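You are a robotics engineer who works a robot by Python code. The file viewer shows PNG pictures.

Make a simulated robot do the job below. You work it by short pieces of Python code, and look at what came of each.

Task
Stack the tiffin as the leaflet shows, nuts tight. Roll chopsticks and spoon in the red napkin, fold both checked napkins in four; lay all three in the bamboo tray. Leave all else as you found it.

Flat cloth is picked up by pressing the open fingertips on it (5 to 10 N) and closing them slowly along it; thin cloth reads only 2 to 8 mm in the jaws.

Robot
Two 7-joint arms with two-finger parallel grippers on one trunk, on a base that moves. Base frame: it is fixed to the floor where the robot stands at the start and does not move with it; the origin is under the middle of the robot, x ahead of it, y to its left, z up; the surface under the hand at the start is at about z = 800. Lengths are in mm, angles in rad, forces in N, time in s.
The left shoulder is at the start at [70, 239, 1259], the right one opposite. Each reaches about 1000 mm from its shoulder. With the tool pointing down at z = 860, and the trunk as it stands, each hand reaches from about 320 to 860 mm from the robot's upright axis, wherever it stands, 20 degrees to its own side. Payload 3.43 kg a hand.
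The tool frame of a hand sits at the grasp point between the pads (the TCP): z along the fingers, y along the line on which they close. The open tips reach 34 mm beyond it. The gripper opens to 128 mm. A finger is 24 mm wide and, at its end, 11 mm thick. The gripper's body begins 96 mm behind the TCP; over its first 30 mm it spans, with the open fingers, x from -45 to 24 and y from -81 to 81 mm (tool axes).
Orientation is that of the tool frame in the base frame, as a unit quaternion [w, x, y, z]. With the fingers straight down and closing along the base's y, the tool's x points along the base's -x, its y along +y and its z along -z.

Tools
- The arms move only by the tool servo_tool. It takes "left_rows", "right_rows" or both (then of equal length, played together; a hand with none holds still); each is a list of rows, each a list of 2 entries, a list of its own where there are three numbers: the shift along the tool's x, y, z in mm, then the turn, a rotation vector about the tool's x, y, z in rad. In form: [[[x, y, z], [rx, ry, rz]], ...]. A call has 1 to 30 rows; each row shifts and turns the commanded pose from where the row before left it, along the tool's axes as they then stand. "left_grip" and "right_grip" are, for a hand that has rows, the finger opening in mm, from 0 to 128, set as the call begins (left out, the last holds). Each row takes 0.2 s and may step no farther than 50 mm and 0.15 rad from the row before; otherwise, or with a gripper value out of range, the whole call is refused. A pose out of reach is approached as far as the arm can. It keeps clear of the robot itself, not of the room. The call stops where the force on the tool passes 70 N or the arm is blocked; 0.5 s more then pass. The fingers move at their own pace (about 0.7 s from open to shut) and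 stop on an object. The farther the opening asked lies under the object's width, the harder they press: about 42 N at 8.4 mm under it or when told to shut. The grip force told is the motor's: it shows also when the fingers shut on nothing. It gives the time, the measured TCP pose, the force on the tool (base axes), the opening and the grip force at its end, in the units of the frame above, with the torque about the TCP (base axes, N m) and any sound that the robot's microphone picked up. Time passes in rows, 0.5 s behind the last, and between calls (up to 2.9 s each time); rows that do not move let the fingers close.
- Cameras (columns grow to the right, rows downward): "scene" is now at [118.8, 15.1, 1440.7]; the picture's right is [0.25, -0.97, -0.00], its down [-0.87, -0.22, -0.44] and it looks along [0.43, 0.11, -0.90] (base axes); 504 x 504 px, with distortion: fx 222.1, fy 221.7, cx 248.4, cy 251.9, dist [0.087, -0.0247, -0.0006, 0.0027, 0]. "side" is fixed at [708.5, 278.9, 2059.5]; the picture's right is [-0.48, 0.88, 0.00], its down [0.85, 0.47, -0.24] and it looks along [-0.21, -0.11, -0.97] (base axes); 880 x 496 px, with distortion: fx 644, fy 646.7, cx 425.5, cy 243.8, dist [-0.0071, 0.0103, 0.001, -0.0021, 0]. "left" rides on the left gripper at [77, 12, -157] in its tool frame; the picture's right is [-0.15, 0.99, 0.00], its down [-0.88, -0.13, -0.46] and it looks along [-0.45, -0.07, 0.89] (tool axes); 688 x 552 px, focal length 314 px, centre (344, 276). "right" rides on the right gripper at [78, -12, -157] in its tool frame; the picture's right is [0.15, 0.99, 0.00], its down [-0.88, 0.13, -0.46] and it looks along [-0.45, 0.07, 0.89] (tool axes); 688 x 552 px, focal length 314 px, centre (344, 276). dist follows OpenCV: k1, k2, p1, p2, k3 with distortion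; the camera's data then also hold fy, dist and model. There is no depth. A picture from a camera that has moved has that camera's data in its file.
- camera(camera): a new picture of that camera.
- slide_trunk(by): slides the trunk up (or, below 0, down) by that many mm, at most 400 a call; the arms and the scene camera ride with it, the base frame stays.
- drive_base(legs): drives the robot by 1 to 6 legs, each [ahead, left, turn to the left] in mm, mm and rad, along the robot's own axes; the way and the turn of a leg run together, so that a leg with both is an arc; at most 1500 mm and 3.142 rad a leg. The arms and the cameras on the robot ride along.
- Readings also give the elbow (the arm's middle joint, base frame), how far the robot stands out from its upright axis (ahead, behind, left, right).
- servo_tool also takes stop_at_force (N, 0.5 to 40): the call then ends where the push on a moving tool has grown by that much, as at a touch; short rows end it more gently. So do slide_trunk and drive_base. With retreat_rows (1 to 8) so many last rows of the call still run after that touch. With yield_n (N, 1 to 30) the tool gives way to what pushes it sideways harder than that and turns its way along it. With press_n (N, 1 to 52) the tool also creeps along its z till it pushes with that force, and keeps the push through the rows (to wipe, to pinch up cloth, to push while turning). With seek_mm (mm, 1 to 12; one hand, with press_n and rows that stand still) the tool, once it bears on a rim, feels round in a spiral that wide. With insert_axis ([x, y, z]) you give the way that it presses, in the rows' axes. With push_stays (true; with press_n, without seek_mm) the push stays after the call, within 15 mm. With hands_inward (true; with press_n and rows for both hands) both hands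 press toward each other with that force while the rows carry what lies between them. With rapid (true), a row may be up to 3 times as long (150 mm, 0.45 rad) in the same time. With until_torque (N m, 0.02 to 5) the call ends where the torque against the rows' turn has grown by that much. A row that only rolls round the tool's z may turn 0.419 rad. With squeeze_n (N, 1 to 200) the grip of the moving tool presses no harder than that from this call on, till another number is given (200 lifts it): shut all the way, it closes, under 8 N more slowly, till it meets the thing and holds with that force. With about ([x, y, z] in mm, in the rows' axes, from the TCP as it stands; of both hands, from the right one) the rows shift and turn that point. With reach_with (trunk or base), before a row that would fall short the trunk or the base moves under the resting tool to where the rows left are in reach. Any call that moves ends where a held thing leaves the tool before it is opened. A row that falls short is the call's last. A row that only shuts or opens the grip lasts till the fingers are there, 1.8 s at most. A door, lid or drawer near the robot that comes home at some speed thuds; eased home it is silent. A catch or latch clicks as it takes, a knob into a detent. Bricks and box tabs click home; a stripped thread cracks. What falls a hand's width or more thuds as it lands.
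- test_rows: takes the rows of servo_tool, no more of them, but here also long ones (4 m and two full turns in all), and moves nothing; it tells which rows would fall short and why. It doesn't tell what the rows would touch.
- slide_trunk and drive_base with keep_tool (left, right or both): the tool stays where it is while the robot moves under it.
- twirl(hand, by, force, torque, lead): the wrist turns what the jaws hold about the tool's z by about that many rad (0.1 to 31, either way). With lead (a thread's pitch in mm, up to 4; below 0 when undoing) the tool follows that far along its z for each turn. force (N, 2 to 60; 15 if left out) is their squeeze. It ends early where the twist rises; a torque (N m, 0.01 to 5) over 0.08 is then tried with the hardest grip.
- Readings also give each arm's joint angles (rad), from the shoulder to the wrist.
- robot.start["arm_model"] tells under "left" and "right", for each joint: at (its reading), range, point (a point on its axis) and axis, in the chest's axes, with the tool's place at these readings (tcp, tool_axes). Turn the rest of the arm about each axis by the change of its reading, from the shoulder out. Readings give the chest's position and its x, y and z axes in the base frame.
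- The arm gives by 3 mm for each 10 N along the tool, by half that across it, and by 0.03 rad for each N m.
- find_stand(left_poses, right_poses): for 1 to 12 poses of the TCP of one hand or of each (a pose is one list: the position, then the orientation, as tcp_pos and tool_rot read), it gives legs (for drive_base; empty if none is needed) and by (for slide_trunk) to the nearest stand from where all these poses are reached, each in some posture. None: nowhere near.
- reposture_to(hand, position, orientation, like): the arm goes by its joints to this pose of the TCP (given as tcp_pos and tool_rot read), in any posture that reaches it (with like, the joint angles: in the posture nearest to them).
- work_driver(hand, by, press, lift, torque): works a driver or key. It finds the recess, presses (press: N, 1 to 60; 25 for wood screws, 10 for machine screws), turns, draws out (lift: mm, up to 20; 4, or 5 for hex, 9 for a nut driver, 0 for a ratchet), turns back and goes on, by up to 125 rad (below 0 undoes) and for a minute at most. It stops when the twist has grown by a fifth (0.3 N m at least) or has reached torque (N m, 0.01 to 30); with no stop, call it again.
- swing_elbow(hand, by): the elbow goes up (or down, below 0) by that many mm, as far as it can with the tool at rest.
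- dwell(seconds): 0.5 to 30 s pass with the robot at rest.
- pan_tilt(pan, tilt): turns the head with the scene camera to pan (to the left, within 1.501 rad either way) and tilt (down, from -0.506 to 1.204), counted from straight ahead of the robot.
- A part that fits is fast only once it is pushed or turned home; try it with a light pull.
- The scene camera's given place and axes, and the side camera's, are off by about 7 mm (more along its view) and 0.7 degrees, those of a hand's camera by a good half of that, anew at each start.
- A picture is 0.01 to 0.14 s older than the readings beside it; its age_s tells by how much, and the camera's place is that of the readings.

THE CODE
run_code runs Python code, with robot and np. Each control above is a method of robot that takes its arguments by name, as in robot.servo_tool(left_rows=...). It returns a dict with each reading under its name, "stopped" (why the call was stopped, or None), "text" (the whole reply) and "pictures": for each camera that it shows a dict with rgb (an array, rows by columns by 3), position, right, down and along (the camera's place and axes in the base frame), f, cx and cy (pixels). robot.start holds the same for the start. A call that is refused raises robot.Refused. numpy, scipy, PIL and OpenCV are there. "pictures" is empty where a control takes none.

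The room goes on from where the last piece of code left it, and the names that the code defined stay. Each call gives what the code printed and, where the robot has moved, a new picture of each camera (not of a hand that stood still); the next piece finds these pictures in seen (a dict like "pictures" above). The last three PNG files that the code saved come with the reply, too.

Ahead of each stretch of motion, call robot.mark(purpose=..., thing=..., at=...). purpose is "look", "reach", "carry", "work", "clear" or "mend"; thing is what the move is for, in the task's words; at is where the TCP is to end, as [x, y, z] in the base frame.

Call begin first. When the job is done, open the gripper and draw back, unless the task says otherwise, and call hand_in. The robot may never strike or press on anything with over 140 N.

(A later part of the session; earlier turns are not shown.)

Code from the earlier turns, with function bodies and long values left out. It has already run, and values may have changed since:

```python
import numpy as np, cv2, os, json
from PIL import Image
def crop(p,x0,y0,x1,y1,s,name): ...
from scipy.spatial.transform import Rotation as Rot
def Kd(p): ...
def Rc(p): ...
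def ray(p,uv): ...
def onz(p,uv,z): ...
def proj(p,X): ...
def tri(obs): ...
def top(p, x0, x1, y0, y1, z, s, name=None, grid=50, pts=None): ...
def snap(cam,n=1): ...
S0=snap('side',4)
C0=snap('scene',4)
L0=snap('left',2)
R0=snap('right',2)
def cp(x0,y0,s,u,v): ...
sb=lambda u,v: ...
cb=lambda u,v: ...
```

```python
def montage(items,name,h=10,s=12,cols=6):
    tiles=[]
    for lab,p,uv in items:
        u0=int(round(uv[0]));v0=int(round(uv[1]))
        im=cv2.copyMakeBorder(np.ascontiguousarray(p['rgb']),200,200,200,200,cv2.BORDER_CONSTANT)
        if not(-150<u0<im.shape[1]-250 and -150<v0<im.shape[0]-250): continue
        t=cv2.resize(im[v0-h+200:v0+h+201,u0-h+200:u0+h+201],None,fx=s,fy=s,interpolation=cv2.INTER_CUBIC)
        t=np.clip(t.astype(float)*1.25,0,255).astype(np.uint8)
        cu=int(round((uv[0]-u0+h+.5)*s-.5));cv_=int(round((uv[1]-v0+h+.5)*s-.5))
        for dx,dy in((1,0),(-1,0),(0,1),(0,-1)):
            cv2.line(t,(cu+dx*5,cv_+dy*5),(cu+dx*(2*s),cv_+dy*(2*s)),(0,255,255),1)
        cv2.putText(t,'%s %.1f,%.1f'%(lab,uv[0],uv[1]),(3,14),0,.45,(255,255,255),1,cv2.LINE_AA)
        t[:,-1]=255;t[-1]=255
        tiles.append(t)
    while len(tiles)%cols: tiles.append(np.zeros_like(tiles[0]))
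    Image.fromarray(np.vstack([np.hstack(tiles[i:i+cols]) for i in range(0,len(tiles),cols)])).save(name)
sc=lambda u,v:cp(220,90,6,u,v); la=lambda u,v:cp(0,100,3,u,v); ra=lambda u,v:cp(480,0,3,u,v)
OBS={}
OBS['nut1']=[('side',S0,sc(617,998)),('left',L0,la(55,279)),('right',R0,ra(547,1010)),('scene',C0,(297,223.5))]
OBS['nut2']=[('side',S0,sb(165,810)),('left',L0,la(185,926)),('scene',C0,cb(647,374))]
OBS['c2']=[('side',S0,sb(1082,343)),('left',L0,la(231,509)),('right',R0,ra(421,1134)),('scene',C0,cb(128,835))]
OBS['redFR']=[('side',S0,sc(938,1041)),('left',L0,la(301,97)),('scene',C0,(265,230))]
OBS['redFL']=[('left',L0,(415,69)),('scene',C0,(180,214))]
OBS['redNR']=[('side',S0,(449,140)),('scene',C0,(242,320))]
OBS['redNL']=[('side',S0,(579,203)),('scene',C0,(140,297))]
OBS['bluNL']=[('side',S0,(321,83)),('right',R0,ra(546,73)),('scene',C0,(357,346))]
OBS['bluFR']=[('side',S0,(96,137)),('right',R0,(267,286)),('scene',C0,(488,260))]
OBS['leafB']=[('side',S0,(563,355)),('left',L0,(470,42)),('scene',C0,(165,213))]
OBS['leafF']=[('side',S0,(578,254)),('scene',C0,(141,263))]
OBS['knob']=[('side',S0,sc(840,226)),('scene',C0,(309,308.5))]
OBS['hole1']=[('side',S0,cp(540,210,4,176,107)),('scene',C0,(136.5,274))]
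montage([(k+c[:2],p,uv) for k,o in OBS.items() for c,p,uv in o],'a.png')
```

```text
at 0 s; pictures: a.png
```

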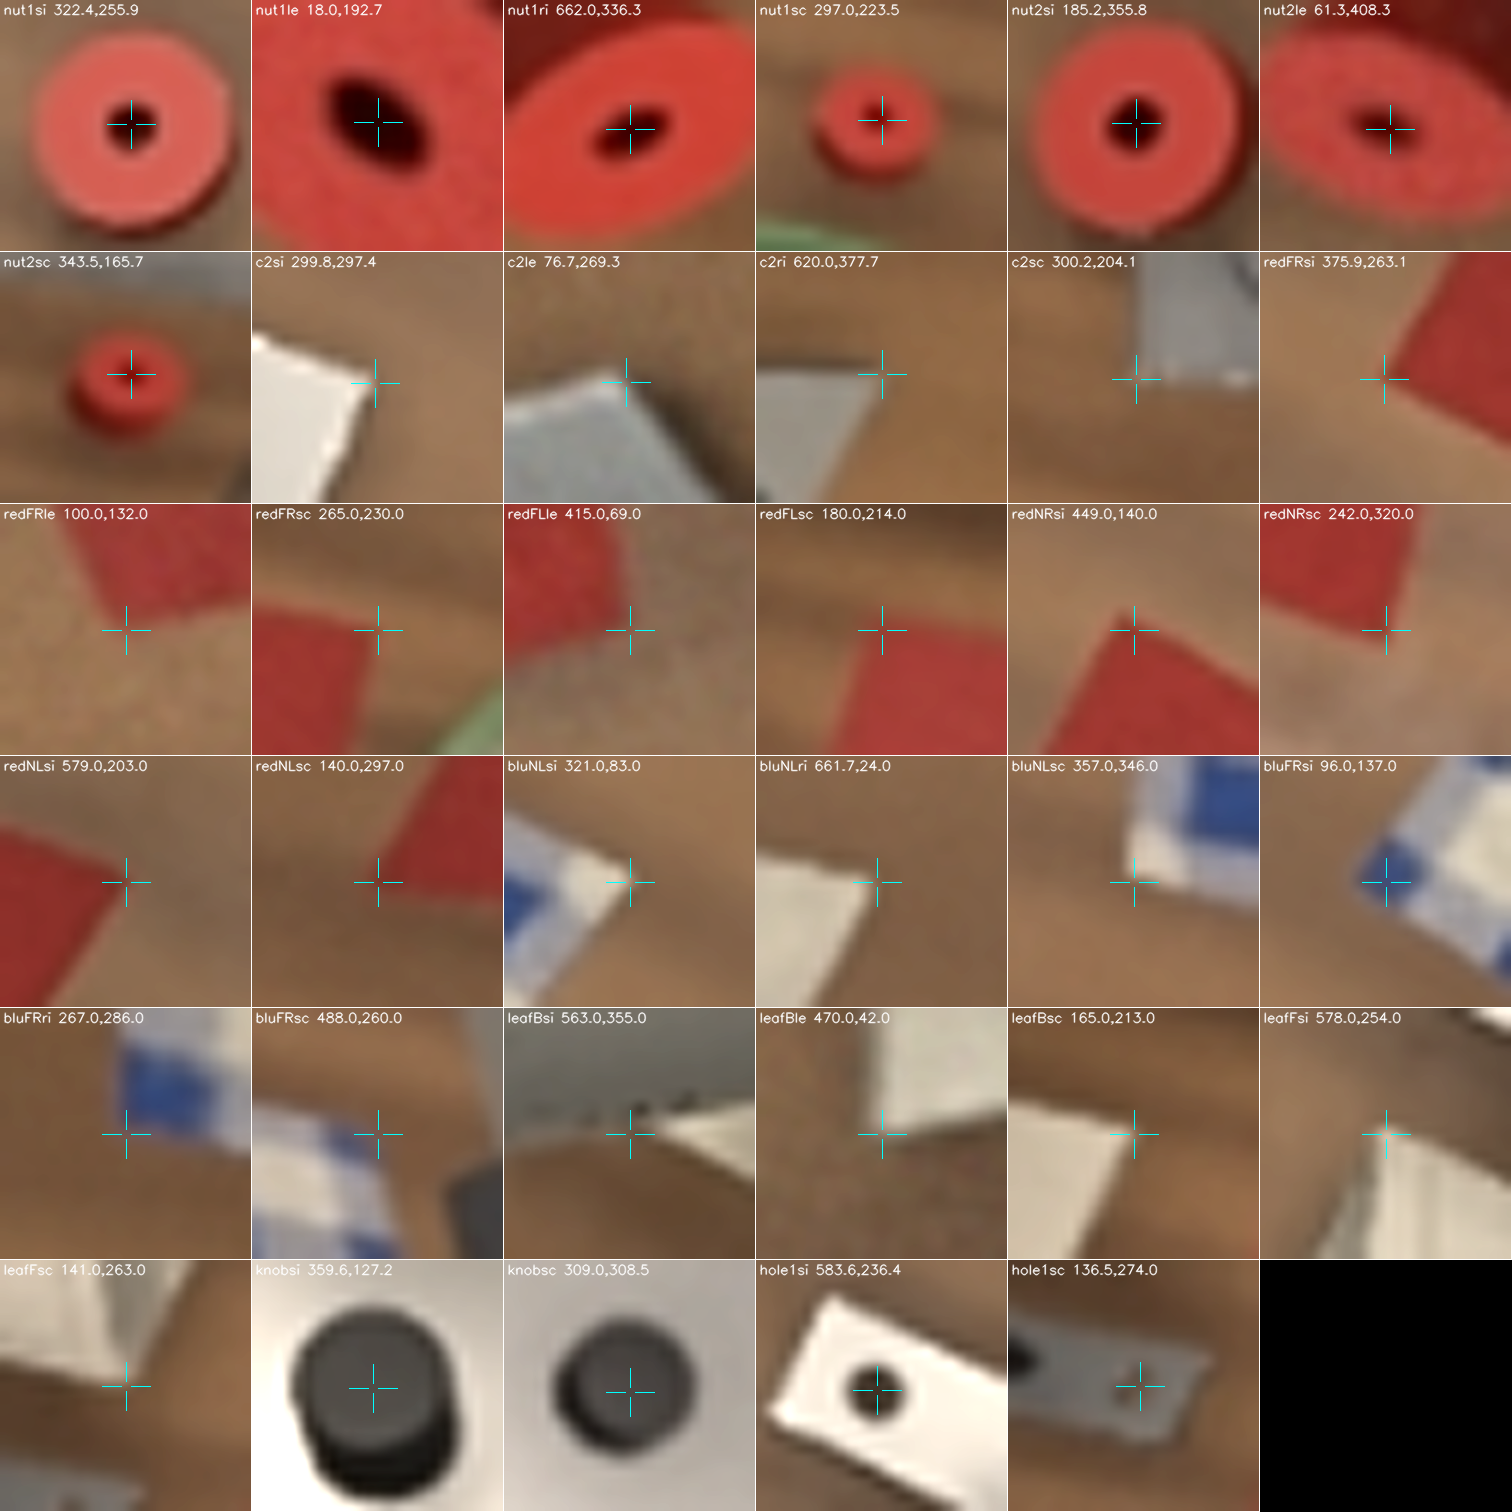

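```python
from scipy.optimize import least_squares
OBS['nut1']=[('side',S0,(322.4,256.1)),('left',L0,(18.0,192.9)),('right',R0,(662.0,336.6)),('scene',C0,(296.8,223.3))]
OBS['nut2']=[('side',S0,(185.1,355.9)),('left',L0,(61.0,408.3)),('scene',C0,(343.5,165.8))]
OBS['c2']=[('side',S0,(299.8,297.4)),('left',L0,(76.5,269.3)),('right',R0,(620,377.6)),('scene',C0,(300.2,204.1))]
OBS['redFR']=[('side',S0,(376.0,263.1)),('left',L0,(99.6,131.8)),('scene',C0,(265,229.4))]
OBS['redFL']=[('left',L0,(415,68.9)),('scene',C0,(179,212.3))]
OBS['redNR']=[('side',S0,(448.2,138.3)),('scene',C0,(242.1,321.5))]
OBS['redNL']=[('side',S0,(579,202.4)),('scene',C0,(139.6,297.5))]
OBS['bluNL']=[('side',S0,(321.4,82.7)),('right',R0,(661.5,24)),('scene',C0,(356.1,345.7))]
OBS['bluFR']=[('side',S0,(93.0,137)),('right',R0,(266.2,285.7)),('scene',C0,(487.7,260))]
OBS['leafB']=[('left',L0,(469.2,42.6)),('scene',C0,(165,212.7))]
OBS['leafF']=[('side',S0,(577.8,253.3)),('scene',C0,(141,263))]
OBS['knob']=[('side',S0,(359.5,126.4)),('scene',C0,(309.2,307.6))]
OBS['hole1']=[('side',S0,(583.6,236.6)),('scene',C0,(135.7,274))]
OBS['rodRt']=[('side',S0,sb(108,218)),('scene',C0,cb(992,118))]
OBS['rodLt']=[('side',S0,sb(700,450)),('scene',C0,cb(385,90))]
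ZPRI={k:(801,2.0) for k in ['redFR','redFL','redNR','redNL','bluNL','bluFR']}
CAMS=['side','scene','left','right']
CAL={c:np.zeros(6) for c in CAMS}
def fix(c,p,cal=None):
    e=(cal or CAL)[c]; R=Rc(p)
    U,_,Vt=np.linalg.svd(R);R=U@Vt
    q=dict(p); q['position']=np.array(p['position'],float)+e[:3]@R
    Rn=Rot.from_rotvec(e[3:]).as_matrix().T@R
    q['right'],q['down'],q['along']=Rn
    return q
SIG={'side':[4,4,7,.007,.007,.007],'scene':[4,4,7,.007,.007,.007],'left':[2.2,2.2,3.5,.004,.004,.004],'right':[2.2,2.2,3.5,.004,.004,.004]}
XPRI={}; PTS={}
def BA(verbose=True,extra=None):
    global CAL,PTS
    keys=list(OBS)
    X0=[]
    for k in keys:
        if k in PTS: X0.append(PTS[k])
        elif k in XPRI: X0.append(np.array(XPRI[k][0],float))
        else: X0.append(tri([(fix(c,p),uv) for c,p,uv in OBS[k]])[0])
    x0=np.r_[np.concatenate([CAL[c] for c in CAMS]),np.ravel(X0)]
    def res(x,det=False):
        cal={c:x[6*i:6*i+6] for i,c in enumerate(CAMS)};X=x[24:].reshape(-1,3);r=[];cache={};D={}
        for c in CAMS: r+=list(cal[c]/np.array(SIG[c]))
        for k,Xk in zip(keys,X):
            for c,p,uv in OBS[k]:
                if id(p) not in cache: cache[id(p)]=fix(c,p,cal)
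                e=proj(cache[id(p)],Xk)-uv
                d=np.linalg.norm(Xk-p['position'])
                sg=0.4 if c=='side' else 0.5 if c=='scene' else np.hypot(0.6,0.5*314/d)
                r+=list(e/sg); D.setdefault(k,[]).append(c[:2]+str(np.round(e,1)))
            if k in ZPRI: r.append((Xk[2]-ZPRI[k][0])/ZPRI[k][1])
            if k in XPRI: r+=list((Xk-XPRI[k][0])/np.array(XPRI[k][1]))
        if extra: r+=list(extra(dict(zip(keys,X)),cal))
        return D if det else np.array(r)
    s=least_squares(res,x0,loss='soft_l1',f_scale=2,x_scale='jac')
    CAL={c:s.x[6*i:6*i+6] for i,c in enumerate(CAMS)};PTS=dict(zip(keys,s.x[24:].reshape(-1,3)))
    if verbose:
        for c in CAMS: print(c,np.round(CAL[c][:3],1),np.round(np.degrees(CAL[c][3:]),2))
        D=res(s.x,True)
        for k in keys:
            if verbose is True or k in verbose: print(k,np.round(PTS[k],1),' '.join(D[k]))
BA()
def circ(c,r,n=90):
    a=np.linspace(0,2*np.pi,n,endpoint=False);return np.c_[c[0]+r*np.cos(a),c[1]+r*np.sin(a),np.full(n,c[2])]
def overlay(p,curves,box=None,s=None,name=None,gain=1.2,size=600):
    uvs=[proj(p,c) for c in curves]
    if box is None:
        a=np.vstack(uvs);a=a[a[:,0]>-5000];lo=a.min(0)-8;hi=a.max(0)+8
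        H,W=p['rgb'].shape[:2];box=(max(0,int(lo[0])),max(0,int(lo[1])),min(W,int(hi[0])),min(H,int(hi[1])))
    x0,y0,x1,y1=box
    if s is None: s=size/max(x1-x0,y1-y0)
    im=cv2.resize(np.ascontiguousarray(p['rgb'][y0:y1,x0:x1]),None,fx=s,fy=s,interpolation=cv2.INTER_CUBIC)
    im=np.clip(im*gain,0,255).astype(np.uint8)
    for uv in uvs:
        for u,v in np.atleast_2d(uv):
            cv2.circle(im,(int(round((u-x0+.5)*s-.5)),int(round((v-y0+.5)*s-.5))),1,(255,0,255),-1)
    if name: Image.fromarray(im).save(name)
    return im
def sheet(ims,name,cols=3):
    H=max(i.shape[0] for i in ims);W=max(i.shape[1] for i in ims)
    t=[cv2.copyMakeBorder(i,0,H-i.shape[0],0,W-i.shape[1],cv2.BORDER_CONSTANT) for i in ims]
    while len(t)%cols:t.append(np.zeros_like(t[0]))
    Image.fromarray(np.vstack([np.hstack(t[i:i+cols]) for i in range(0,len(t),cols)])).save(name)
s0=fix('side',S0);c0=fix('scene',C0);l0=fix('left',L0);r0=fix('right',R0)
cbb=lambda u,v:cp(250,120,4,u,v)
def fitrim(obs,z0=850):
    X=np.vstack([onz(p,uv,z0) for p,uv in obs]); c=X.mean(0)
    def res(x):
        return np.concatenate([np.linalg.norm(onz(p,uv,x[2])[:,:2]-x[:2],axis=1)-x[3] for p,uv in obs])
    s=least_squares(res,[c[0],c[1],z0,55]);return np.round(s.x,1),np.round(np.abs(s.fun).max(),1)
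print('green',fitrim([(s0,[sc(*a) for a in [(835,497),(650,675),(1021,675),(838,855)]]),(c0,[cbb(*a) for a in [(150,450),(69,520),(237,525),(160,600)]])]))
print('blue',fitrim([(s0,[sc(*a) for a in [(280,515),(84,700),(454,690),(260,872)]]),(c0,[cbb(*a) for a in [(375,391),(298,450),(472,465),(395,530)]]),(r0,[ra(*a) for a in [(507,915),(400,838),(300,1080),(203,975)]])]))
```

```text
side [-1.   0.8  4.1] [ 0.29 -0.19  0.06]
scene [ 0.3 -0.3  5.3] [-0.18  0.33  0.11]
left [ 0.1 -0.1 -4.3] [ 0.02 -0.1   0.12]
right [-0.1  0.7 -2.8] [-0.1   0.1  -0.18]
nut1 [558.7 -42.1 815.3] si[-0. -0.] le[ 0. -0.] ri[0. 0.] sc[ 0. -0.]
nut2 [ 850.8 -170.6  814.6] si[0.1 0.1] le[-0.1  0.1] sc[0.3 0.2]
c2 [649.9 -41.6 802.9] si[-0.2  0.1] le[ 0.  -0.3] ri[ 0.1 -0. ] sc[-0.2 -0.1]
redFR [518.1  55.5 801. ] si[0.1 0.1] le[-0.2  0.1] sc[-0.1  0.3]
redFL [512.1 356.5 802.2] le[0.2 0.1] sc[0.3 0.4]
redNR [213.8  54.8 800.5] si[-0.  -0.1] sc[-0.1 -0.1]
redNL [208.7 355.4 800.7] si[-0.1 -0. ] sc[-0.3 -0. ]
bluNL [ 231.6 -244.3  800.1] si[ 0.1 -0.2] ri[-0.1 -0.1] sc[-0.1 -0.6]
bluFR [ 569.1 -599.5  800.1] si[ 0.1 -0. ] ri[-0.   0.3] sc[0.1 0.1]
leafB [499.9 403.  802.2] le[ 0. -0.] sc[0.1 0. ]
leafF [306.7 398.9 802.4] si[-0.2  0. ] sc[-0.4  0.1]
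knob [ 289.3 -113.   827.1] si[0. 0.] sc[ 0. -0.]
hole1 [270.6 394.5 805.3] si[ 0.1 -0. ] sc[ 0.2 -0.1]
rodRt [ 734.3 -184.   996.2] si[0. 0.] sc[0.1 0. ]
rodLt [715.7 -49.5 996.1] si[-0. -0.] sc[-0. -0.]
green (array([435.3, -27.1, 849.1,  61.2]), np.float64(0.9))
blue (array([ 529.5, -185.1,  850.9,   60.6]), np.float64(1.9))
at 0 s; pictures: none, as the robot has not moved
```

```python
from scipy.ndimage import map_coordinates, gaussian_filter
def edgefit(views,c,r,free=(1,1,1,1),w=3.0,it=4,arcs=None,verbose=False):
    # snap a horizontal circle to the strongest colour edges
    x=np.r_[c,r].astype(float);free=np.array(free,bool)
    for k in range(it):
        pts=[]
        for vi,p in enumerate(views):
            img=gaussian_filter(p['rgb'].astype(float),(.6,.6,0))
            C=circ(x[:3],x[3],120);C2=circ(x[:3],x[3]+1,120);uv=proj(p,C);t_=np.roll(uv,-1,0)-np.roll(uv,1,0)
            n=np.c_[t_[:,1],-t_[:,0]];n/=np.linalg.norm(n,axis=1,keepdims=True)+1e-9
            ts=np.arange(-w,w+.01,.1);E=[]
            for i in range(120):
                a=i*3
                if arcs and arcs[vi] and not any((a-a0)%360<=(a1-a0)%360 for a0,a1 in arcs[vi]): continue
                q=uv[i]+ts[:,None]*n[i]
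                if q.min()<2 or q[:,0].max()>img.shape[1]-3 or q[:,1].max()>img.shape[0]-3: continue
                f=lambda q:np.stack([map_coordinates(img[...,ch],[q[:,1],q[:,0]],order=1) for ch in range(3)],1)
                g=np.linalg.norm(f(q+.6*n[i])-f(q-.6*n[i]),axis=1)
                j=g.argmax()
                if 0<j<len(ts)-1 and g[j]>8: E.append(q[j])
            if E: pts.append((p,np.array(E)))
        def res(y):
            z=x.copy();z[free]=y
            return np.concatenate([np.linalg.norm(onz(p,E,z[2])[:,:2]-z[:2],axis=1)-z[3] for p,E in pts])
        s=least_squares(res,x[free],loss='cauchy',f_scale=.5);x[free]=s.x;w=max(1.5,w*.7)
    if verbose: print(len(s.fun),np.round(np.median(np.abs(s.fun)),2))
    return x
G=edgefit([s0,c0],[435.3,-27.1,849],61,w=1.6,verbose=True);print(G)
B=edgefit([s0,c0,r0],[529.5,-185.1,851],60.6,w=1.6,verbose=True);print(B)
Y=edgefit([s0],[590,590,850],60.6,free=(1,1,0,1),w=5,verbose=True);print(Y)
LID=edgefit([s0,c0],[291,-110,806],60,w=3,verbose=True);print(LID)
mid=(PTS['rodRt']+PTS['rodLt'])/2
ims=[]
for X,vs in ((G,[s0,c0]),(B,[s0,c0,r0]),(Y,[s0,l0]),(LID,[s0,c0])):
    for p in vs: ims.append(overlay(p,[circ(X[:3],X[3]),circ([X[0],X[1],800],X[3],30)],size=400))
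for p in (s0,c0,l0): ims.append(overlay(p,[circ([mid[0],mid[1],808],60)],size=400))
sheet(ims,'a.png',4)
# leaflet
F=PTS['leafF']; BL=onz(s0,cp(540,210,4,950,565),803); print(F,BL)
TLr=ray(s0,cp(540,210,4,1182,872))[0]; TRr=ray(c0,cp(0,120,6,714,226))[0]
def rs(x): return (s0['position']+x[0]*TLr)-(c0['position']+x[1]*TRr)-(BL-F)
s=least_squares(rs,[1000,500]);TR=c0['position']+s.x[1]*TRr;print(TR,s0['position']+s.x[0]*TLr,s.fun)
def rect(p,O,U,V,W,H):
    a,b=np.meshgrid((np.arange(W)+.5)/W,(np.arange(H)+.5)/H)
    uv=proj(p,O+a.reshape(-1,1)*U+b.reshape(-1,1)*V).astype(np.float32).reshape(H,W,2)
    return cv2.remap(np.ascontiguousarray(p['rgb']),uv[...,0],uv[...,1],cv2.INTER_CUBIC)
LEAF=(TR+(BL-F),F-BL,F-TR)
sheet([rect(c0,*LEAF,1000,700),rect(s0,*LEAF,1000,700)],'b.png',1)
```

```text
203 0.58
[435.87950367 -26.85182235 853.965681    59.76709565]
294 0.81
[ 530.86101938 -183.53317089  850.61692337   58.22367741]
118 0.54
[586.76111047 587.35800247 850.          58.32423873]
240 0.29
[ 289.79755621 -113.12316433  806.11861367   60.16720199]
[306.70675055 398.93795363 802.3581692 ] [294.7980633  819.56553875 803.        ]
[ 457.87868521  400.0508212  1065.08560902] [ 445.52018596  821.76262996 1066.44343185] [-0.449812    1.08422364  0.71599204]
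at 0 s; pictures: a.png, b.png
```

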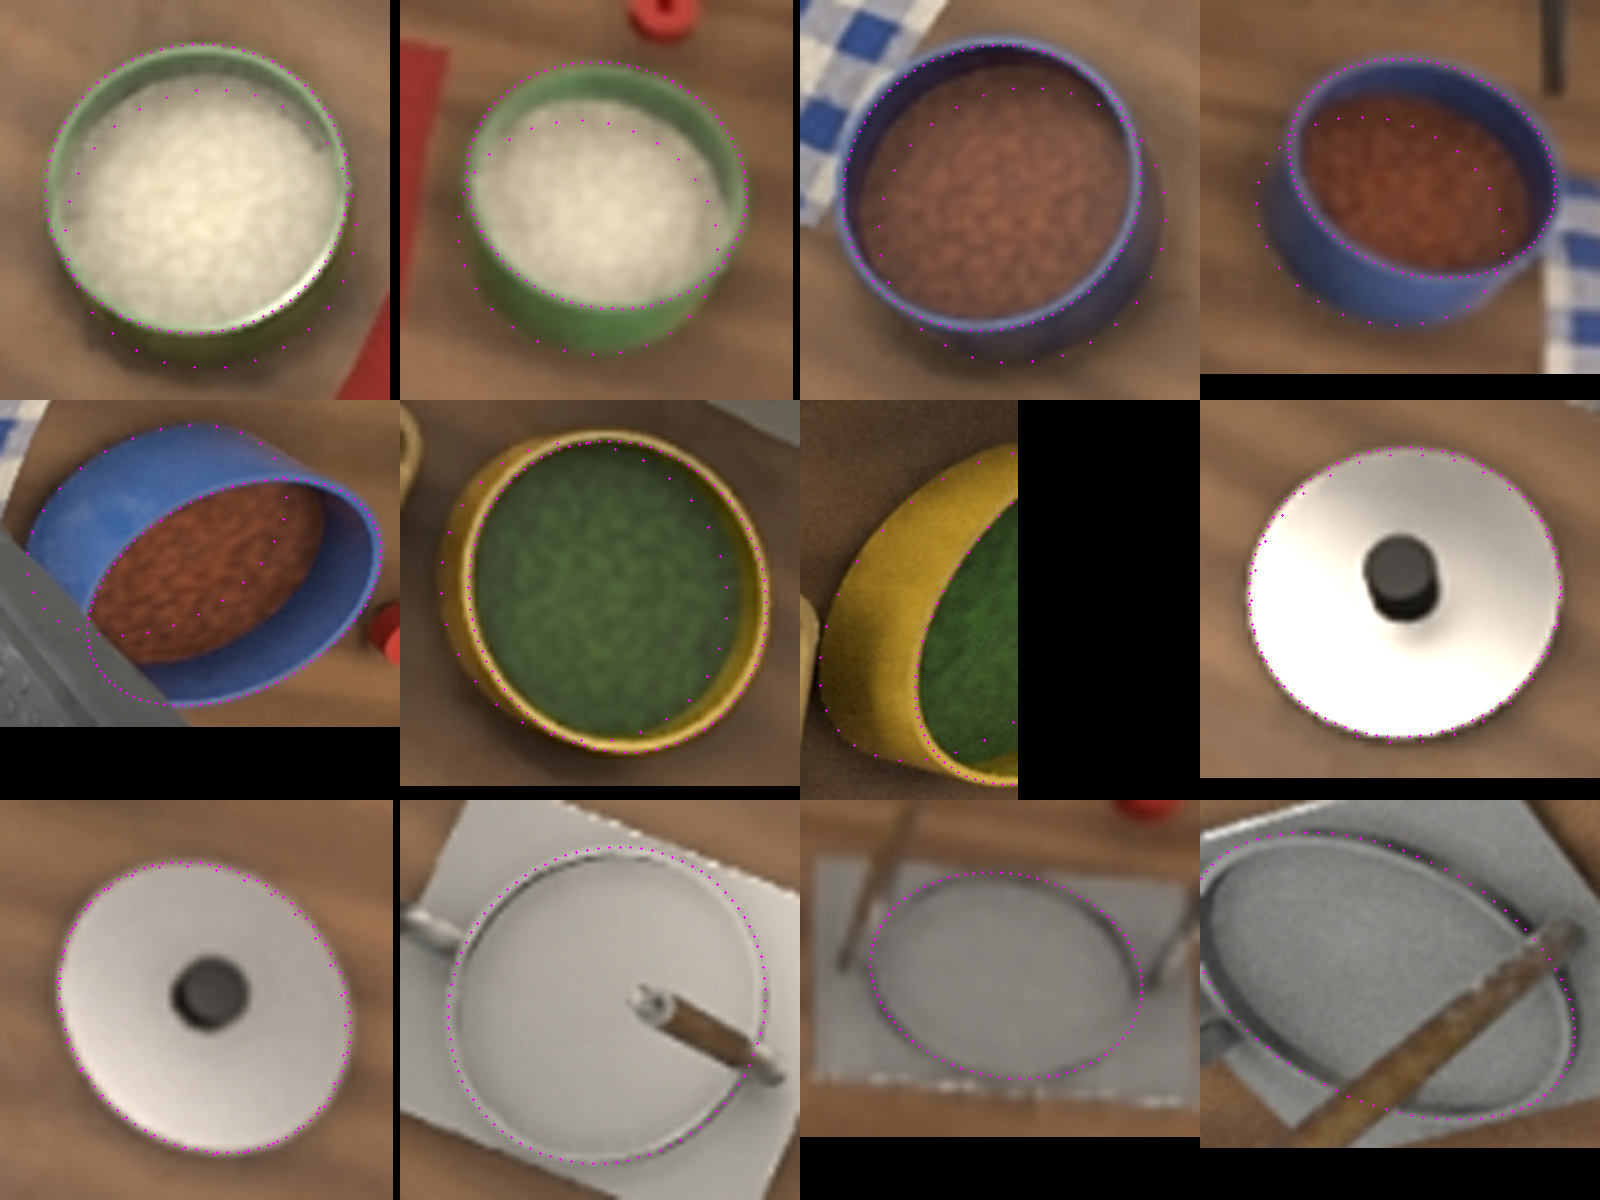

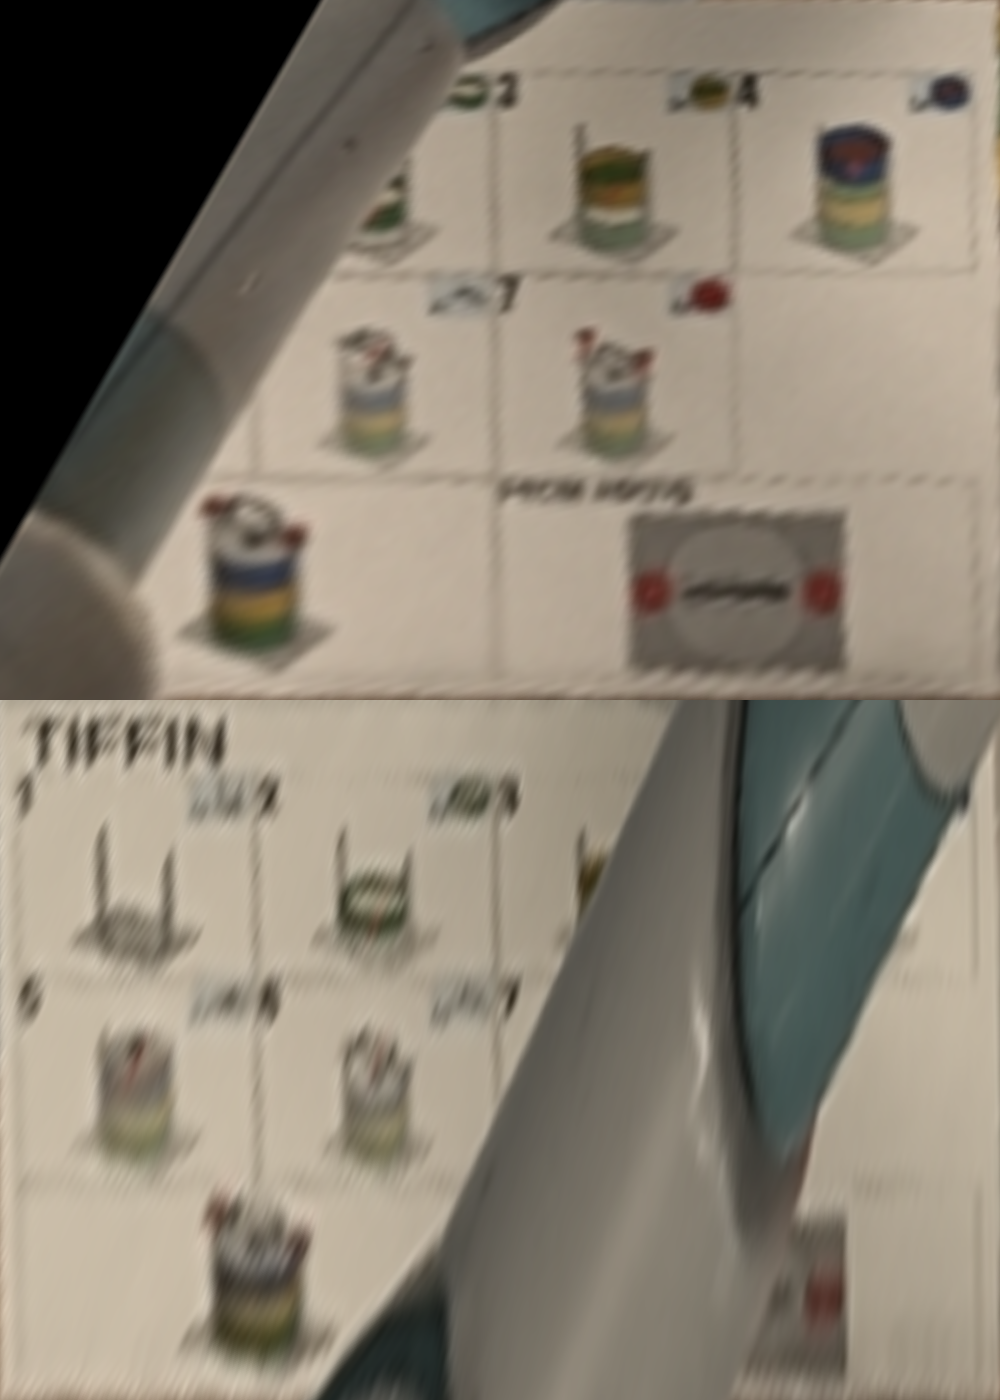

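```python
ST=dict(robot.start)
def q2R(q): return Rot.from_quat([q[1],q[2],q[3],q[0]])
def R2q(R): x,y,z,w=R.as_quat(); return [float(w),float(x),float(y),float(z)]
DOWN=Rot.from_matrix([[-1,0,0],[0,1,0],[0,0,-1]])
def ori(yaw,lean=0,toward=0):
    # fingers down, turned by yaw (deg); then the fingers lean by 'lean' deg toward heading 'toward'
    t=np.radians(toward);ax=np.array([np.sin(t),-np.cos(t),0])
    return Rot.from_rotvec(ax*np.radians(lean))*Rot.from_euler('z',yaw,degrees=True)*DOWN
def pose(h): return np.array(ST[h+'_tcp_pos'],float),q2R(ST[h+'_tool_rot'])
def upd(r,show=True):
    for k,v in r.items():
        if k not in('pictures',): ST[k]=v
    if show: rep(r)
    return r
def rep(r=None):
    r=r or ST
    s='t=%.1f stop=%s'%(r.get('clock',-1),r.get('stopped'))
    for h in('left','right'):
        if h+'_tcp_pos' in r and (h in LAST):
            R=q2R(r[h+'_tool_rot']).as_matrix()
            s+='\n %s p=%s yaw=%.1f z=%s F=%s T=%s w=%.1f gf=%.1f elb=%s'%(h,r[h+'_tcp_pos'],np.degrees(np.arctan2(-R[0,1],R[1,1])),np.round(R[:,2],3),r.get(h+'_ft_force'),r.get(h+'_ft_torque'),r[h+'_grip_width'],r[h+'_grasp_force'],r.get(h+'_elbow'))
    print(s)
LAST=['left','right']
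def dense(p0,R0,wps,rnd):
    P=[np.array(p0,float)];Rs=[R0]
    for w in wps:
        P.append(np.array(w[0],float));Rs.append(w[1] if w[1] is not None else None)
    # free orientations are spread over the way
    L=np.r_[0,np.cumsum([np.linalg.norm(b-a)+1e-6 for a,b in zip(P,P[1:])])]
    if Rs[-1] is None: Rs[-1]=[r for r in Rs if r is not None][-1]
    kn=[i for i,r in enumerate(Rs) if r is not None]
    for a,b in zip(kn,kn[1:]):
        for i in range(a+1,b): Rs[i]=Rs[a]*Rot.from_rotvec((Rs[a].inv()*Rs[b]).as_rotvec()*(L[i]-L[a])/(L[b]-L[a]))
    n=len(P)-1;M=200;us=np.linspace(0,n,n*M+1)
    def lin(u):
        i=min(int(u),n-1);return P[i]+(P[i+1]-P[i])*(u-i)
    X=np.array([lin(u) for u in us])
    for i in range(1,n):
        la_,lb=L[i]-L[i-1],L[i+1]-L[i];r=rnd[i-1] if np.ndim(rnd) else rnd
        fa,fb=min(.5,r/la_),min(.5,r/lb)
        if r<=0: continue
        A,Bp=lin(i-fa),lin(i+fb)
        m=(us>i-fa)&(us<i+fb);u=us[m];t=np.where(u<i,.5-(i-u)/fa/2,.5+(u-i)/fb/2)[:,None]
        X[m]=(1-t)**2*A+2*t*(1-t)*P[i]+t*t*Bp
    from scipy.spatial.transform import Slerp
    RR=Slerp(np.arange(n+1),Rot.concatenate(Rs))(us)
    return X,RR
def timing(XRs,v,w,acc=500.,vend=None):
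    N=len(XRs[0][0]);dt=np.zeros(N-1)
    for X,RR in XRs:
        dt=np.maximum(dt,np.maximum(np.linalg.norm(np.diff(X,axis=0),axis=1)/v,(RR[:-1].inv()*RR[1:]).magnitude()/w))
    s=np.r_[0,np.cumsum(dt+1e-9)];T=s[-1]
    ta=min(v/acc,T); n=max(1,int(np.ceil((T+ta)/.2)))
    tt=np.linspace(0,1,400);f=ta/(T+ta)
    vel=np.minimum(1,np.minimum(tt,1-tt)/max(f,1e-6)+1e-6);cs=np.cumsum(vel);cs=(cs-cs[0])/(cs[-1]-cs[0])
    return np.interp(np.interp(np.arange(n+1)/n,tt,cs)*T,s,np.arange(N))
def sample(X,RR,idx):
    from scipy.spatial.transform import Slerp
    return np.c_[[np.interp(idx,np.arange(len(X)),X[:,k]) for k in range(3)]].T,Slerp(np.arange(len(X)),RR)(np.clip(idx,0,len(X)-1))
def torows(P,RR):
    return [[[round(float(a),3) for a in RR[i].inv().apply(P[i+1]-P[i])],[round(float(a),5) for a in (RR[i].inv()*RR[i+1]).as_rotvec()]] for i in range(len(P)-1)]
ZR=[[0,0,0],[0,0,0]]
def plan(left=None,right=None,v=200,w=0.65,rnd=60,sync=False):
    D={h:dense(*pose(h),wp,rnd) for h,wp in(('left',left),('right',right)) if wp}
    out={}
    if sync:
        idx=timing(list(D.values()),v,w)
        for h in D: out[h]=torows(*sample(*D[h],idx))
    else:
        for h in D: out[h]=torows(*sample(*D[h],timing([D[h]],v,w)))
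        n=max(len(r) for r in out.values())
        for h in out: out[h]+=[ZR]*(n-len(out[h]))
    return out
def play(rows,lg=None,rg=None,show=True,**kw):
    global LAST
    LAST=list(rows);n=len(next(iter(rows.values())));k=int(np.ceil(n/30));m=int(np.ceil(n/k))
    for i in range(0,n,m):
        a={h+'_rows':r[i:i+m] for h,r in rows.items()}
        if lg is not None:a['left_grip']=lg
        if rg is not None:a['right_grip']=rg
        r=robot.servo_tool(**a,**kw);upd(r,False)
        if r['stopped']:break
    if show:rep(r)
    return r
def go(left=None,right=None,v=200,w=0.65,rnd=60,sync=False,lg=None,rg=None,show=True,**kw):
    return play(plan(left,right,v,w,rnd,sync),lg,rg,show,**kw)
def test(h,wps):
    p,R=pose(h);P=[p]+[np.array(w[0],float) for w in wps];RR=[R]+[w[1] for w in wps]
    r=robot.test_rows(**{h+'_rows':torows(np.array(P),Rot.concatenate(RR))});return r
def mark(purpose,thing,at): robot.mark(purpose=purpose,thing=thing,at=[round(float(a),1) for a in at])
r=test('right',[((436,-27,935),ori(-62)),((436,-27,861),ori(-62)),((600,-70,1075),ori(-62)),((725,-117,1075),ori(-62)),((725,-117,864),ori(-62))]);print({k:v for k,v in r.items() if k!='pictures'})
print(test('left',[((587,587,1000),ori(0)),((587,587,861),ori(0)),((587,587,1000),ori(0)),((725,-117,1075),ori(-62)),((725,-117,912),ori(-62))])['text'])
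print(test('right',[((851,-171,1000),ori(0)),((851,-171,838),ori(0))])['text'])
print(robot.find_stand(right_poses=[[851,-171,838]+R2q(ori(0))])['text'])
crop(S0,370,0,630,200,5,'a.png'); crop(S0,390,270,540,400,7,'b.png')
```

```text
{'stopped': None, 'text': 'every row is in reach', 'every row is in reach': ''}
every row is in reach
right hand would fall short: row 1, 2 (row 1: the arm is stretched; short by 19.0 mm and 0.0 rad; no clear posture reaches the last pose from here; it does with the base 100.0 mm ahead and 0.0 to the left; it does with the tool turned by [0.0, -0.524, 0.0] rad about the base axes; with reach_with the robot looks for a place from which the rows are in reach)
legs: [[225.0, 0.0, 0.0]]
by: 0.0
at 0 s; pictures: scene, side, a.png, b.png
```

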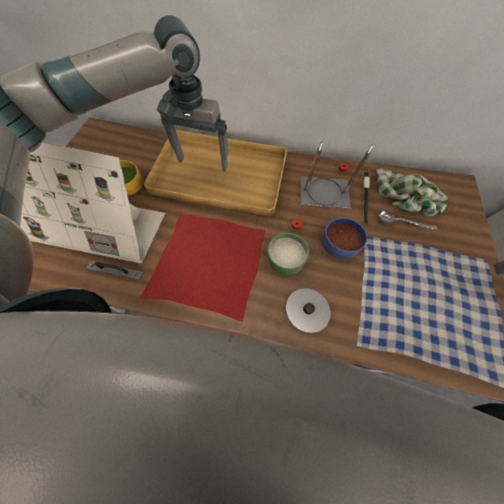

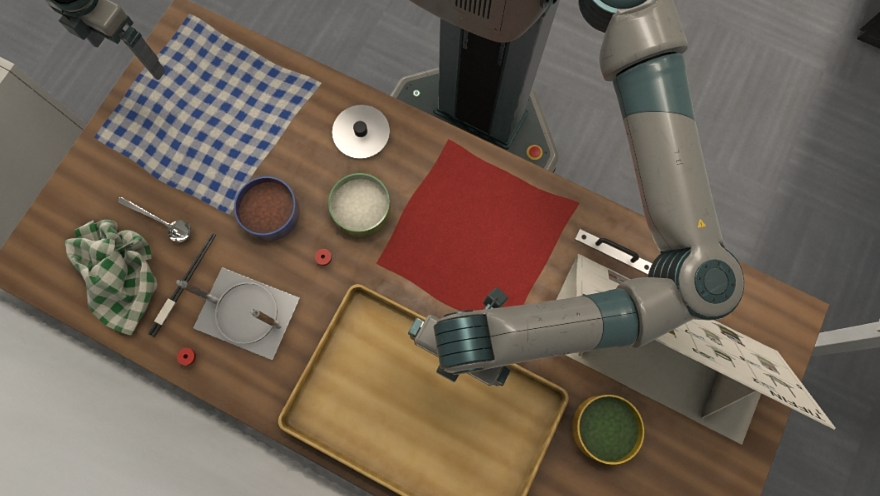

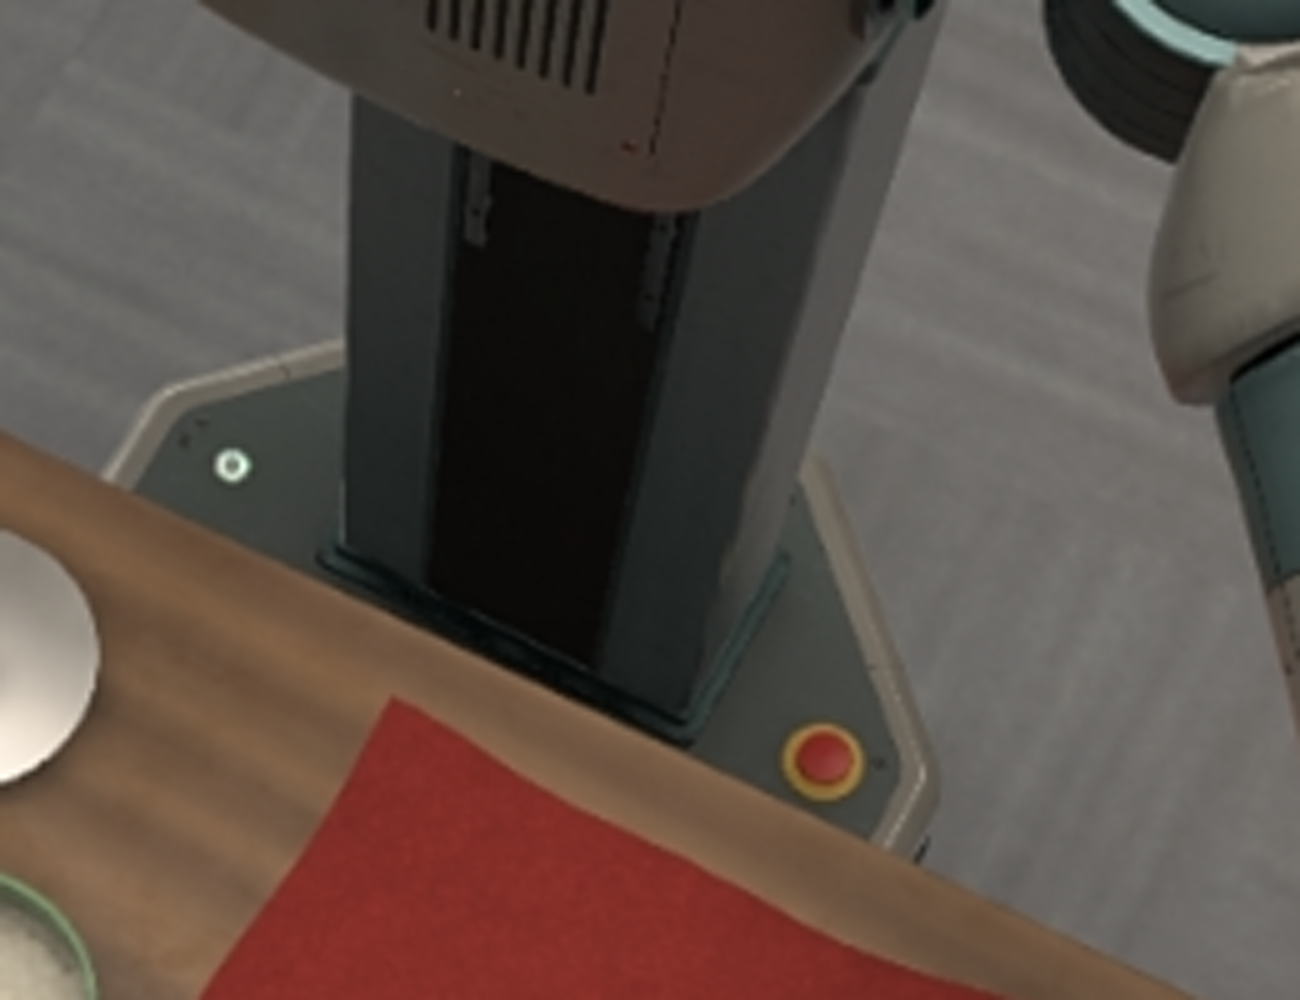

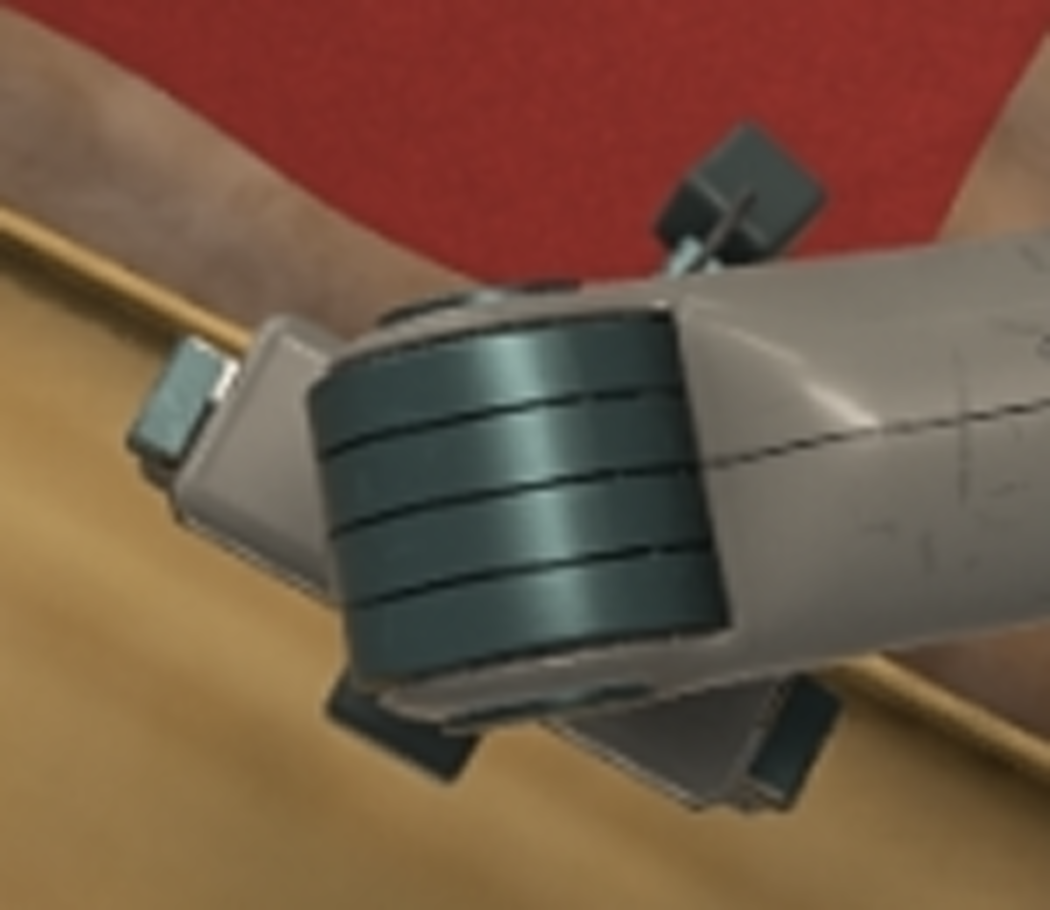

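```python
for z in (200,300,400): print(z,onz(s0,cp(370,0,5,342,545),z),onz(s0,cp(370,0,5,690,715),z))
YT=-62
mark('reach','green tier',(435.7,-27,861))
r=go(right=[((436,-120,1000),None),((435.7,-27,925),ori(YT))],v=220,rnd=90)
print(r['text'])
R1=snap('right',3);S1=snap('side',2)
r1=fix('right',R1)
overlay(r1,[circ(G[:3],60),circ([G[0],G[1],800],60,30),circ(B[:3],60),circ(LID[:3],60),[PTS['nut1']],[PTS['knob']]],box=(0,0,688,552),s=2,name='a.png')
```

```text
200 [ -95.37090485 -127.17224441  200.        ] [-98.90875293 115.9857386  200.        ]
300 [ -52.02741507 -105.33624794  300.        ] [-55.37457684 124.71577372 300.        ]
400 [ -8.6839253  -83.50025148 400.        ] [-11.84040075 133.44580885 400.        ]
t=3.5 stop=None
 right p=[435.7, -26.0, 924.6] yaw=-61.8 z=[ 0.002 -0.001 -1.   ] F=[0.1, -0.4, 0.3] T=[0.08, 0.01, 0.0] w=128.0 gf=0.0 elb=[459.0, -362.0, 1122.0]
clock: 3.5
left_tcp_pos: [617.7, 280.0, 971.1]
left_tool_rot: [-0.001, 0.0, 1.0, 0.0]
left_ft_force: [0.2, 0.3, 0.2]
left_ft_torque: [-0.05, 0.06, 0.01]
left_grip_width: 128.0
left_grasp_force: 0.1
left_joint angles: [1.276, 0.792, -1.264, 1.744, 1.381, -1.696, 0.908]
left_elbow: [382.0, 523.0, 1174.0]
right_tcp_pos: [435.7, -26.0, 924.6]
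right_tool_rot: [0.001, 0.514, 0.858, 0.0]
right_ft_force: [0.1, -0.4, 0.3]
right_ft_torque: [0.08, 0.01, 0.0]
right_grip_width: 128.0
right_grasp_force: 0.0
right_joint angles: [1.225, 0.363, -1.475, 2.15, 1.276, -1.721, 2.827]
right_elbow: [459.0, -362.0, 1122.0]
right joints allow a turn about the tool's z of: [0.175, -5.934]
trunk travel left (down, up): [-739.0, 201.0]
robot x, y, heading: [-1.6, 0.6, 0.0]
stands out: [670.0, 300.0, 610.0, 430.0]
chest position: [5.3, 1.2, 1258.2]
chest axes: [[1.0, 0.0001, -0.0042], [-0.0001, 1.0, -0.0009], [0.0042, 0.0009, 1.0]]
head pan, tilt: [0.248, 1.108]
at 4 s; pictures: scene, right, side, a.png
```

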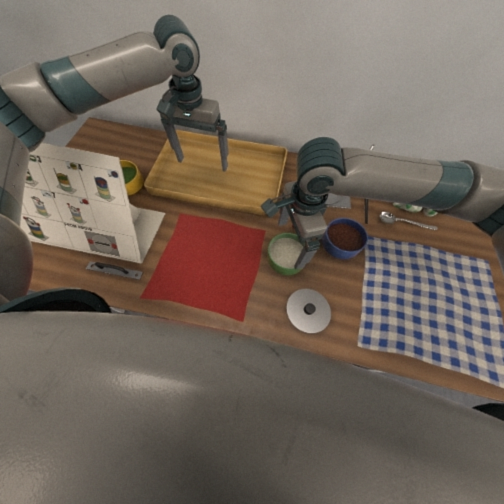

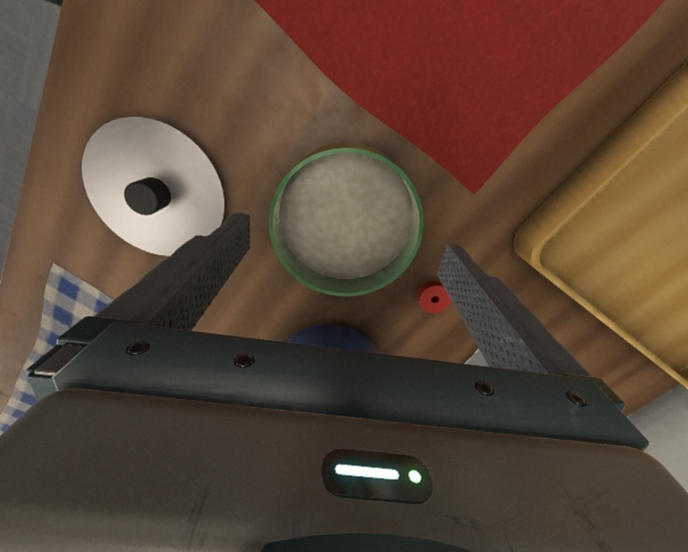

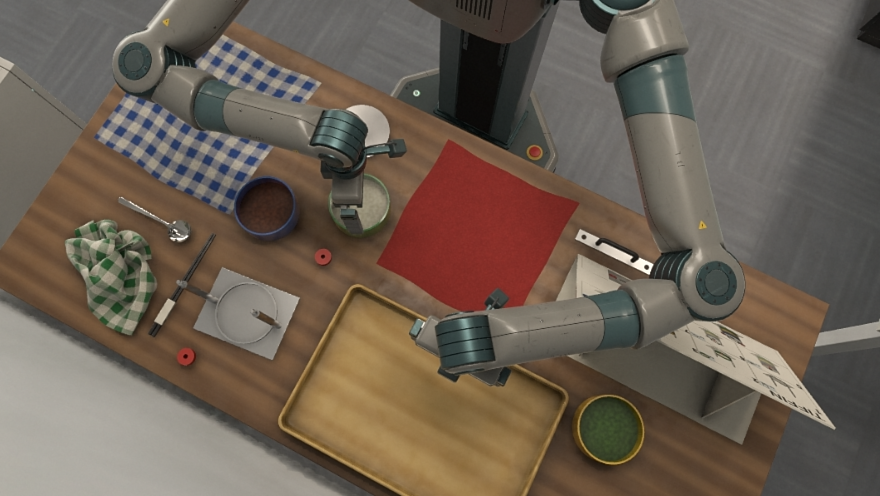

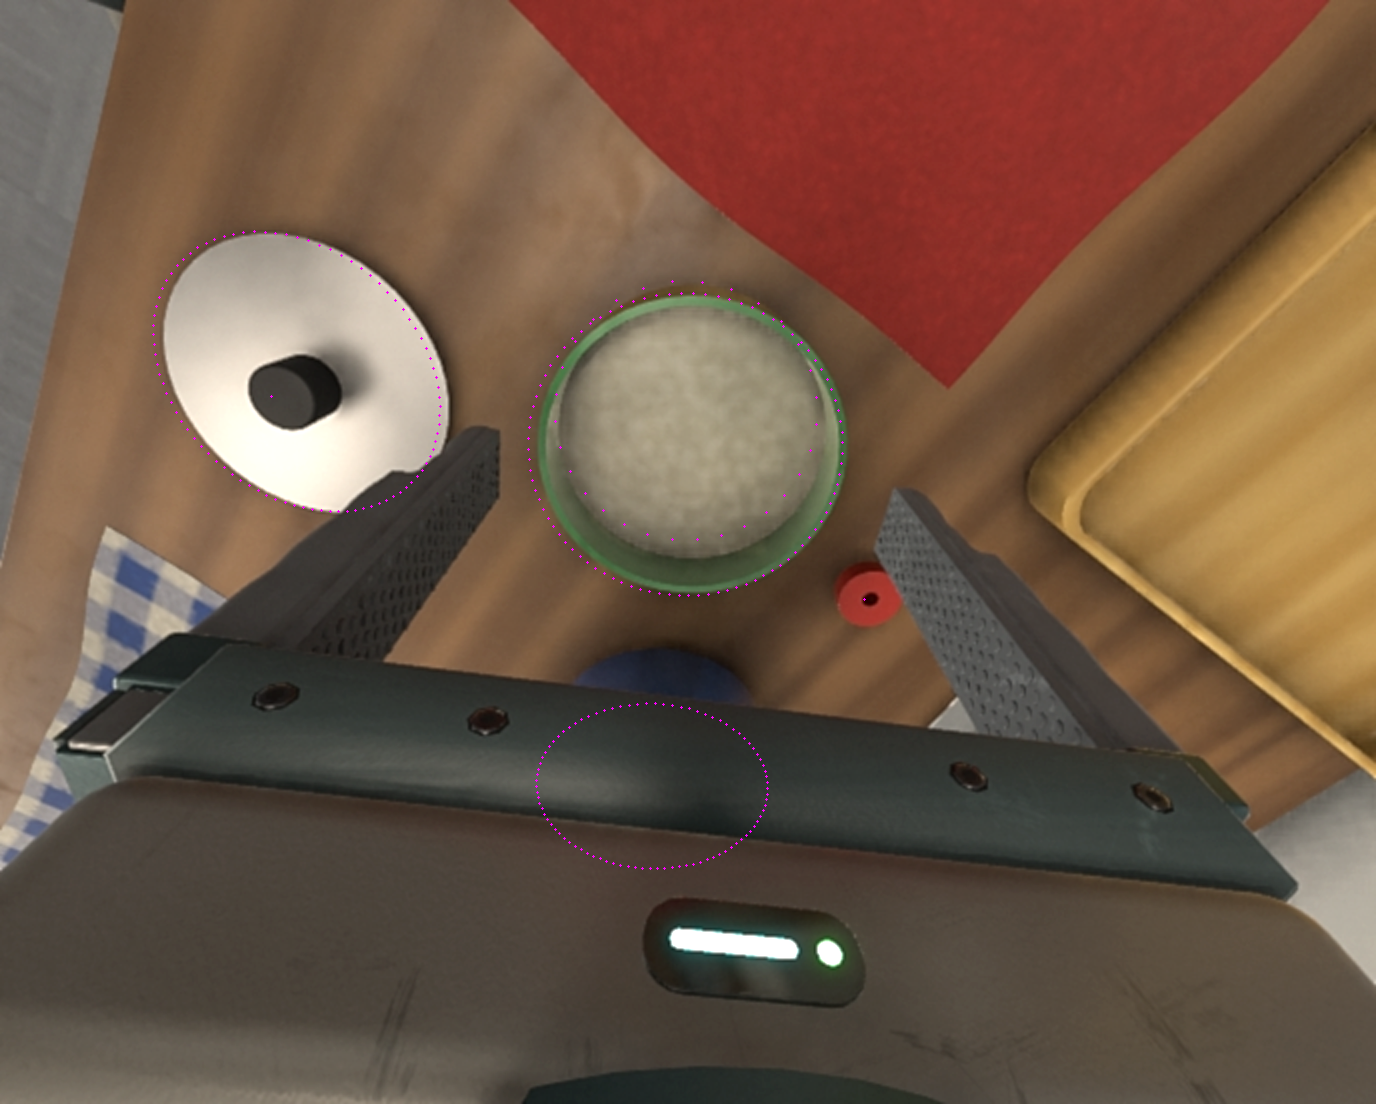

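```python
def addobs(k,c,p,uv):
    OBS.setdefault(k,[]); OBS[k]=[o for o in OBS[k] if o[1] is not p]+[(c,p,tuple(uv))]
def toolpt(h,v,st=None):
    st=st or ST
    return np.array(st[h+'_tcp_pos'])+q2R(st[h+'_tool_rot']).apply(v)
ST1=dict(ST)
it=[('nut1',R1,(435,299.3)),('knob',R1,(141,197)),('redFR',R1,(474.3,194)),('bluNL',R1,(53,263))]
tips=[(12,-64,34),(-12,-64,34),(12,64,34),(-12,64,34)]
for t in tips: it.append(('R'+str(t[:2]),R1,proj(r1,toolpt('right',t))))
for t in tips: it.append(('L'+str(t[:2]),L0,proj(l0,toolpt('left',t,robot.start))))
montage(it,'a.png',h=18,s=10,cols=4)
```

```text
at 4 s; pictures: a.png
```

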